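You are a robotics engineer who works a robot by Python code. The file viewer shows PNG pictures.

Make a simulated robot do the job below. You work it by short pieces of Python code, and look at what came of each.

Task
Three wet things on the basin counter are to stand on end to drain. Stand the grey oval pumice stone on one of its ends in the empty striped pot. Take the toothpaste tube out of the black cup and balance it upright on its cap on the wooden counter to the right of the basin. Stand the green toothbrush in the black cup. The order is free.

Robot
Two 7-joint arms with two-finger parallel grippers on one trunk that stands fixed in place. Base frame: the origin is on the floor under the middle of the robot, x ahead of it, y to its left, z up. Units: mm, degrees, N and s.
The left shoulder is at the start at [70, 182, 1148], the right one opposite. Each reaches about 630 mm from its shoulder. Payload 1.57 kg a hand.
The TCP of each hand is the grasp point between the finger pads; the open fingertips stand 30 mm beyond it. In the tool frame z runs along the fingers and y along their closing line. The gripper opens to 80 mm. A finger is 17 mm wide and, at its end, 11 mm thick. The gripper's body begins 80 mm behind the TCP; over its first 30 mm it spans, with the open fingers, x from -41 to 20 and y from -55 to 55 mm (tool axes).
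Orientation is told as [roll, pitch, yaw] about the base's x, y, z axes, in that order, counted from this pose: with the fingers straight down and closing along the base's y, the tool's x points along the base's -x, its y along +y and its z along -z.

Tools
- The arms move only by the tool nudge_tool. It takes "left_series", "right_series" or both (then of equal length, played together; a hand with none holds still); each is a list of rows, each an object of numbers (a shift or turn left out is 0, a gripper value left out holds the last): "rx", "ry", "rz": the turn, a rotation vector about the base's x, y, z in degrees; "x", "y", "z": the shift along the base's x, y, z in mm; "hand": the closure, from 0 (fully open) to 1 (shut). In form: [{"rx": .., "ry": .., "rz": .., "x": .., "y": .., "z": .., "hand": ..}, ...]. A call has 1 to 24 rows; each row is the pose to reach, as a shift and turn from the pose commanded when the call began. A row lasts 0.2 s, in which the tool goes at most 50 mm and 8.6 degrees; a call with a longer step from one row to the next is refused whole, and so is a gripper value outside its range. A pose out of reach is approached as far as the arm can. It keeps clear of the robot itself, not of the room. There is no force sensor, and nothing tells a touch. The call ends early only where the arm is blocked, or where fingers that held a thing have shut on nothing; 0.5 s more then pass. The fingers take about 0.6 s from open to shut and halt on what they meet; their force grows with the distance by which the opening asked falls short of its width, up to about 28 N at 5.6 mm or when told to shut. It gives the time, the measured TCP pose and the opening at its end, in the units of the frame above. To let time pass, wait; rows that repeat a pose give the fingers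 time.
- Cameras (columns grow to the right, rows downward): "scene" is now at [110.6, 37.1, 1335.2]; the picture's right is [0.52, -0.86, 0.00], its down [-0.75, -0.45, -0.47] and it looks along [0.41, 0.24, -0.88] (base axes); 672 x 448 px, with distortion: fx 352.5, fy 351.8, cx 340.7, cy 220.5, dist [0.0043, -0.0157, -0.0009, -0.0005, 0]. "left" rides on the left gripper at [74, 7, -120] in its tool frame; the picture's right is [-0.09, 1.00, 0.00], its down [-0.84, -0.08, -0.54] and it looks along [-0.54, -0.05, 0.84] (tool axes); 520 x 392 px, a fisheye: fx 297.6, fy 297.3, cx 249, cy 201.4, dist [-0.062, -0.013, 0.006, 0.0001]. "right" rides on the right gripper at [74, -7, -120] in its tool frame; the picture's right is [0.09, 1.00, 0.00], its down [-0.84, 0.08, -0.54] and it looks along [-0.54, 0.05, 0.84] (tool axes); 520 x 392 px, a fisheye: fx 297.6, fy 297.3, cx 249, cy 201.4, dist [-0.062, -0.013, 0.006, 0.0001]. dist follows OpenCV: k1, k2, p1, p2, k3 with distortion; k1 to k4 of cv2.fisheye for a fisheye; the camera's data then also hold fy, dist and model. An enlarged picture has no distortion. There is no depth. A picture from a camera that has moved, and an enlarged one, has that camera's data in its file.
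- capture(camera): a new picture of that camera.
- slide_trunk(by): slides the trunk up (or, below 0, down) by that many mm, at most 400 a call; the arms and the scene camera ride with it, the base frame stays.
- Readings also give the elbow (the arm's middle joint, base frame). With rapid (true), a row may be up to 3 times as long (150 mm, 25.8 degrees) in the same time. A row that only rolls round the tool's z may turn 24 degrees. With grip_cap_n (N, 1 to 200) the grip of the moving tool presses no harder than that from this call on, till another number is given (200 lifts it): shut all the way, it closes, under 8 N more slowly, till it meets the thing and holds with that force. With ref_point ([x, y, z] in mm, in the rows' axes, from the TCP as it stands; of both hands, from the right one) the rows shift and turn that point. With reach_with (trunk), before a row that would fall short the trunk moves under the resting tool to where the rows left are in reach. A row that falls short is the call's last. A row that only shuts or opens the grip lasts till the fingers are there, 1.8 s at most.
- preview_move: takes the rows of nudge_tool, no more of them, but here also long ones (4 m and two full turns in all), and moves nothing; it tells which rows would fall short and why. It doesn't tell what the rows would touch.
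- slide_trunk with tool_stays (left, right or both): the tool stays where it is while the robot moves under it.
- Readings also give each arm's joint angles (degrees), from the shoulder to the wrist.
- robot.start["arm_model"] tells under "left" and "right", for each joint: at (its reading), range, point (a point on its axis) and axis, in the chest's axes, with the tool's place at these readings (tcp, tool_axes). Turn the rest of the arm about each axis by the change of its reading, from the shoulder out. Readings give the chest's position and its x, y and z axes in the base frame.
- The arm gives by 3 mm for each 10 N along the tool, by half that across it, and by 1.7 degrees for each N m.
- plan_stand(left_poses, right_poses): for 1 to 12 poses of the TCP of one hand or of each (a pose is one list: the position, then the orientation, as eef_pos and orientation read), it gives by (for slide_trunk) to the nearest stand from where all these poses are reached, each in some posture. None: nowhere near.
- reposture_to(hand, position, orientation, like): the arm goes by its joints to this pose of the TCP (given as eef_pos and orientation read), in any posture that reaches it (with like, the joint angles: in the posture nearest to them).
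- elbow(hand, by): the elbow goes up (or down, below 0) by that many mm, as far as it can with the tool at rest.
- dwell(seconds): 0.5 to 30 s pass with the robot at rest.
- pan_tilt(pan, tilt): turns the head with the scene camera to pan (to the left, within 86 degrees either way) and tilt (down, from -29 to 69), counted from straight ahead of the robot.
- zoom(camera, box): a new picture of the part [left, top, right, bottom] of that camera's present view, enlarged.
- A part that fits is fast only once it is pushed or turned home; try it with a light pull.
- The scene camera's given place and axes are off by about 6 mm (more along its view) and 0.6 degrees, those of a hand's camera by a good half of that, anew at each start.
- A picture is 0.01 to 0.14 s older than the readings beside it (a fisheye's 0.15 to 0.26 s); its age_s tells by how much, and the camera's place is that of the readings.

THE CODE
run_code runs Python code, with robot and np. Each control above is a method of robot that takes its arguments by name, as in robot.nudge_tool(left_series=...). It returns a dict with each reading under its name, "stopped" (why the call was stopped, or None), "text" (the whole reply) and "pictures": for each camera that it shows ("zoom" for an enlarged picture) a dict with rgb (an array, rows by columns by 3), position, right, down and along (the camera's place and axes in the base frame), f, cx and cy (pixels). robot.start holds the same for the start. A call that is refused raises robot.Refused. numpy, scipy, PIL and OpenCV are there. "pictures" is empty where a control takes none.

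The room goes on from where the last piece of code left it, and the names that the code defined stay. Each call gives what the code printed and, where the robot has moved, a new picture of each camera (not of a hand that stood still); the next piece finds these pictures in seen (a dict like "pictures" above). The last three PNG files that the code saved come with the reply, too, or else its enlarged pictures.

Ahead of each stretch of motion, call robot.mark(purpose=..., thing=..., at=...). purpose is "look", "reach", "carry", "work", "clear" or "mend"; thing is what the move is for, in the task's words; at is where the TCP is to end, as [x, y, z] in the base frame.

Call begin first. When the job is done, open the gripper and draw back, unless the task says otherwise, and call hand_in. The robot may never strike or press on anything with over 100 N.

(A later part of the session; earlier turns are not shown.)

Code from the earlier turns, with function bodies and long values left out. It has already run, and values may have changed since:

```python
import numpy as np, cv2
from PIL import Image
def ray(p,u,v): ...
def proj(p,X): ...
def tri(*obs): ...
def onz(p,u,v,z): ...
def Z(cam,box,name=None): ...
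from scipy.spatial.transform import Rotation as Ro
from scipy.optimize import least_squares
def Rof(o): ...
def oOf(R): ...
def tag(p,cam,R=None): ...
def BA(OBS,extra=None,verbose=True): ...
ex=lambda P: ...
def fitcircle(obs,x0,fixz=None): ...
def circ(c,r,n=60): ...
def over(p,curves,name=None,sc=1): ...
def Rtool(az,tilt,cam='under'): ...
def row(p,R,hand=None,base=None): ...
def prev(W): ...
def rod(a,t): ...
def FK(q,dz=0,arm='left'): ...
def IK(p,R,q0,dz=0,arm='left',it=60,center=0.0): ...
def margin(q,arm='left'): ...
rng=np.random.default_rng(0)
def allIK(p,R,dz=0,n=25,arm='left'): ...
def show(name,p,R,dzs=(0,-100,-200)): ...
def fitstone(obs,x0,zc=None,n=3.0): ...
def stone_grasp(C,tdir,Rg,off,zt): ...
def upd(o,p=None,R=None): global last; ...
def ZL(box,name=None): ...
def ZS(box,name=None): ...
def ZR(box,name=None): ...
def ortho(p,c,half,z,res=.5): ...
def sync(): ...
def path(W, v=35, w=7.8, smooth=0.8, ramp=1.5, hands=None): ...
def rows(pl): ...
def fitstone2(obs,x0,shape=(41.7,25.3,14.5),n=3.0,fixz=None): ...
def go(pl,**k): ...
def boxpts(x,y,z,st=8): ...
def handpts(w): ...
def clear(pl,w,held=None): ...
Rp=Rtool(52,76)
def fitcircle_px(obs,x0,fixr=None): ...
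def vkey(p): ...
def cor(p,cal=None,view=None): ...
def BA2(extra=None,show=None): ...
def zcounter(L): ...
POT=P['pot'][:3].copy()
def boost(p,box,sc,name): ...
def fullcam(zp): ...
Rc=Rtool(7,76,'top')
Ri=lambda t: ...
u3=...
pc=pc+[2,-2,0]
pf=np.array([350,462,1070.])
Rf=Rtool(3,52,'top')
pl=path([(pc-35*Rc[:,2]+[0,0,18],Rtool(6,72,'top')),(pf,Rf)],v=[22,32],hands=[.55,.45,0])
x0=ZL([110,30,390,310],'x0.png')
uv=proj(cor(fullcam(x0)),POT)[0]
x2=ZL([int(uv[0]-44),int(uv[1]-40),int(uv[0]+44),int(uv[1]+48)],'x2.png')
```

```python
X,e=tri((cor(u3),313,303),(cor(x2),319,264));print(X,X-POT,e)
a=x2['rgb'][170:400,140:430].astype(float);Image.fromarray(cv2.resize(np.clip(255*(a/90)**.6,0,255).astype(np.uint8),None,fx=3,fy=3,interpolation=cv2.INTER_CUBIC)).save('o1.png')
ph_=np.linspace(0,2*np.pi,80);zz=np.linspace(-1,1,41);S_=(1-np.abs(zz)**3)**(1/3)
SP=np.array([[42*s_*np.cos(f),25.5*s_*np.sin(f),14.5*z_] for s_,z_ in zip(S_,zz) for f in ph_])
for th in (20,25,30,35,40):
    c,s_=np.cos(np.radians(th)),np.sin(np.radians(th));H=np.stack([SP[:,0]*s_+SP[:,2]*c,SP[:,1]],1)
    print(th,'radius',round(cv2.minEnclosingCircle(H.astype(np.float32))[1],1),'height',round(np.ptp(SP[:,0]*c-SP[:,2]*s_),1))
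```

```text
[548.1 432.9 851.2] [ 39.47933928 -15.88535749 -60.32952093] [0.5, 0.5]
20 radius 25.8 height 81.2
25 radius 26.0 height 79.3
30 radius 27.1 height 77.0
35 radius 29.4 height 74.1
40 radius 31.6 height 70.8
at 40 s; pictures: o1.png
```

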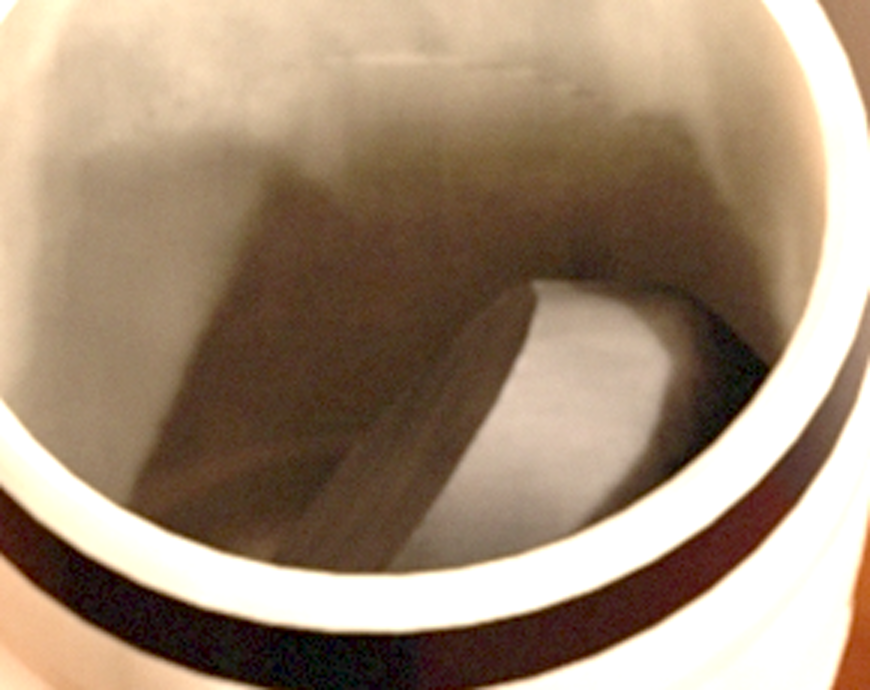

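```python
so=[(x2,[(u/3+140,v/3+170) for u,v in [(280,555),(330,485),(400,400),(470,320),(530,281),(600,282),(660,296),(697,320)]]),(u3,[(312,303),(340,305),(360,312)])]
R_=[ray(cor(p),u,v) for p,pts in so for u,v in pts];O=np.array([r[0] for r in R_]);D=np.array([r[1] for r in R_])
Rs0=np.stack([[0,0,1.],Rp[:,1],np.cross([0,0,1.],Rp[:,1])],1)
def res(x):
    c=POT+x[:3];R=Ro.from_rotvec(x[3:],degrees=True).as_matrix()@Rs0
    T=((c-O)*D).sum(1)[:,None]+np.linspace(-50,50,601)[None];Q=(O[:,None]+D[:,None]*T[...,None]-c)@R
    F=(((Q[...,0]/42)**2+(Q[...,1]/25.5)**2)**1.5+np.abs(Q[...,2]/14.5)**3)**(1/3)
    W_=c+SP@R.T;r=np.hypot(*(W_-POT)[:,:2].T)
    return list((F.min(1)-1)*25)+[(W_[:,2].min()-816)/2,(r[W_[:,2]>c[2]].max()-32)/1.5,max(0,r.max()-33)]
out=[]
for i in range(12):
    o_=least_squares(res,np.array([1,1,-57,1,1,1.])+rng.normal(0,[4,4,2,15,15,15]),diff_step=1e-3);R=Ro.from_rotvec(o_.x[3:],degrees=True).as_matrix()@Rs0
    out.append((round(o_.cost,2),round(np.degrees(np.arccos(abs(R[2,0]))),1),o_.x.round(1)))
for a in sorted(out,key=lambda a:a[0])[:8]: print(a)
```

```text
(np.float64(5.03), np.float64(36.6), array([ -4.2,  -3.1, -60.7,  34.9,  12.4,  28.4]))
(np.float64(5.03), np.float64(36.6), array([ -4.2,  -3.1, -60.7,  34.9,  12.4,  28.4]))
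(np.float64(5.03), np.float64(36.6), array([ -4.2,  -3.1, -60.7,  34.9,  12.4,  28.4]))
(np.float64(5.03), np.float64(36.6), array([ -4.2,  -3.1, -60.7,  34.9,  12.4,  28.4]))
(np.float64(5.1), np.float64(35.0), array([ -5. ,  -3.9, -60. ,  33.8,  10.8,  32.2]))
(np.float64(5.1), np.float64(35.0), array([ -5. ,  -3.9, -60. ,  33.8,  10.8,  32.2]))
(np.float64(5.1), np.float64(35.0), array([ -5. ,  -3.9, -60. ,  33.8,  10.8,  32.1]))
(np.float64(5.1), np.float64(35.0), array([ -5. ,  -4. , -60. ,  33.8,  10.8,  32.2]))
at 40 s; pictures: none, as the robot has not moved
```

```python
bx=[int(uv[0]-44),int(uv[1]-40),int(uv[0]+44),int(uv[1]+48)]
ims=[robot.zoom(camera='left',box=bx)['pictures']['zoom']['rgb'].astype(float) for i in range(6)];print([round(np.abs(i-ims[0]).mean(),2) for i in ims])
av=np.mean(ims,0)
def bright(p,img,box,curves,name,sc=3):
    a=np.clip(255*(img[box[1]:box[3],box[0]:box[2]]/75)**.65,0,255).astype(np.uint8);a=cv2.resize(a,None,fx=sc,fy=sc,interpolation=cv2.INTER_CUBIC)
    for c in curves:
        w=(proj(cor(p),c)-box[:2]+.5)*sc-.5;cv2.polylines(a,[(w*16).round().astype(np.int32)],False,(0,255,255),1,cv2.LINE_AA,4)
    Image.fromarray(a).save(name)
xb=sorted(out,key=lambda a:a[0])[0][2];Rb_=Ro.from_rotvec(xb[3:],degrees=True).as_matrix()@Rs0
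rings=[POT+xb[:3]+SP.reshape(41,80,3)[k]@Rb_.T for k in (5,20,35)]
bright(x2,av,[140,170,430,400],[],'o1.png');bright(x2,av,[140,170,430,400],rings+[circ([POT[0],POT[1],817],31)],'o2.png');bright(u3,u3['rgb'].astype(float),[230,200,450,400],[],'o3.png')
```

```text
[np.float64(0.0), np.float64(2.84), np.float64(0.99), np.float64(6.81), np.float64(0.82), np.float64(0.98)]
at 40 s; pictures: o1.png, o2.png, o3.png
```

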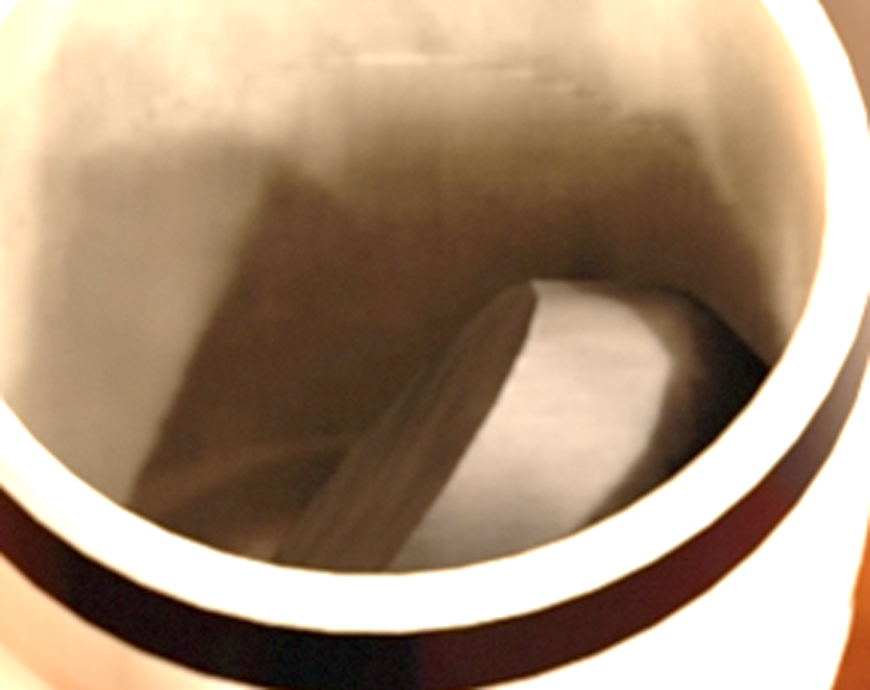

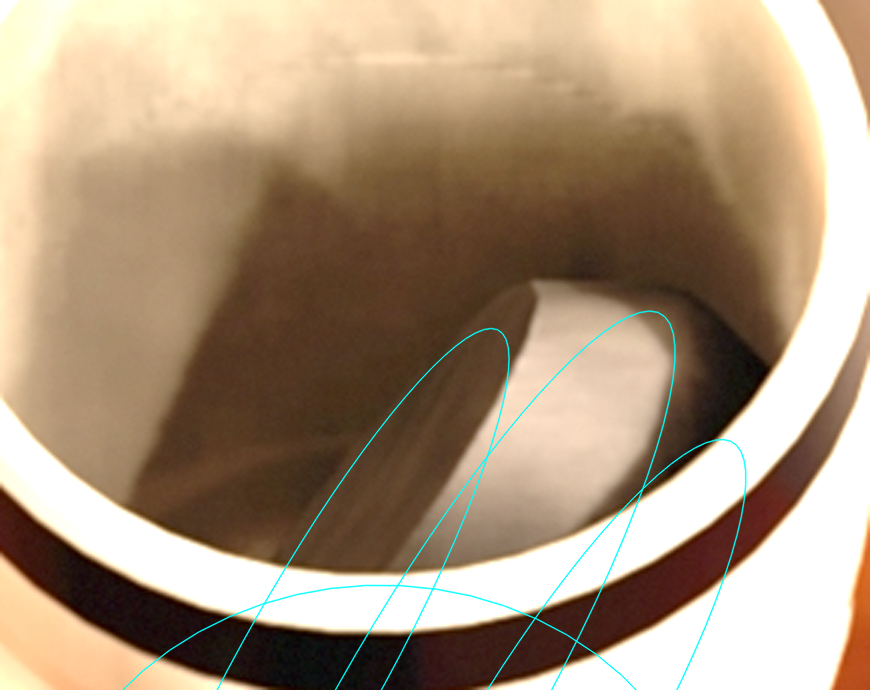

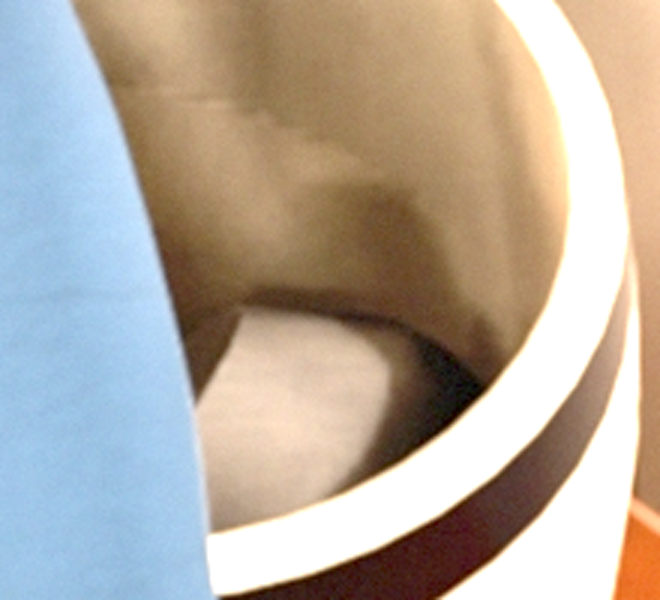

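Request:
hand_in()

```text
Handed in.
```

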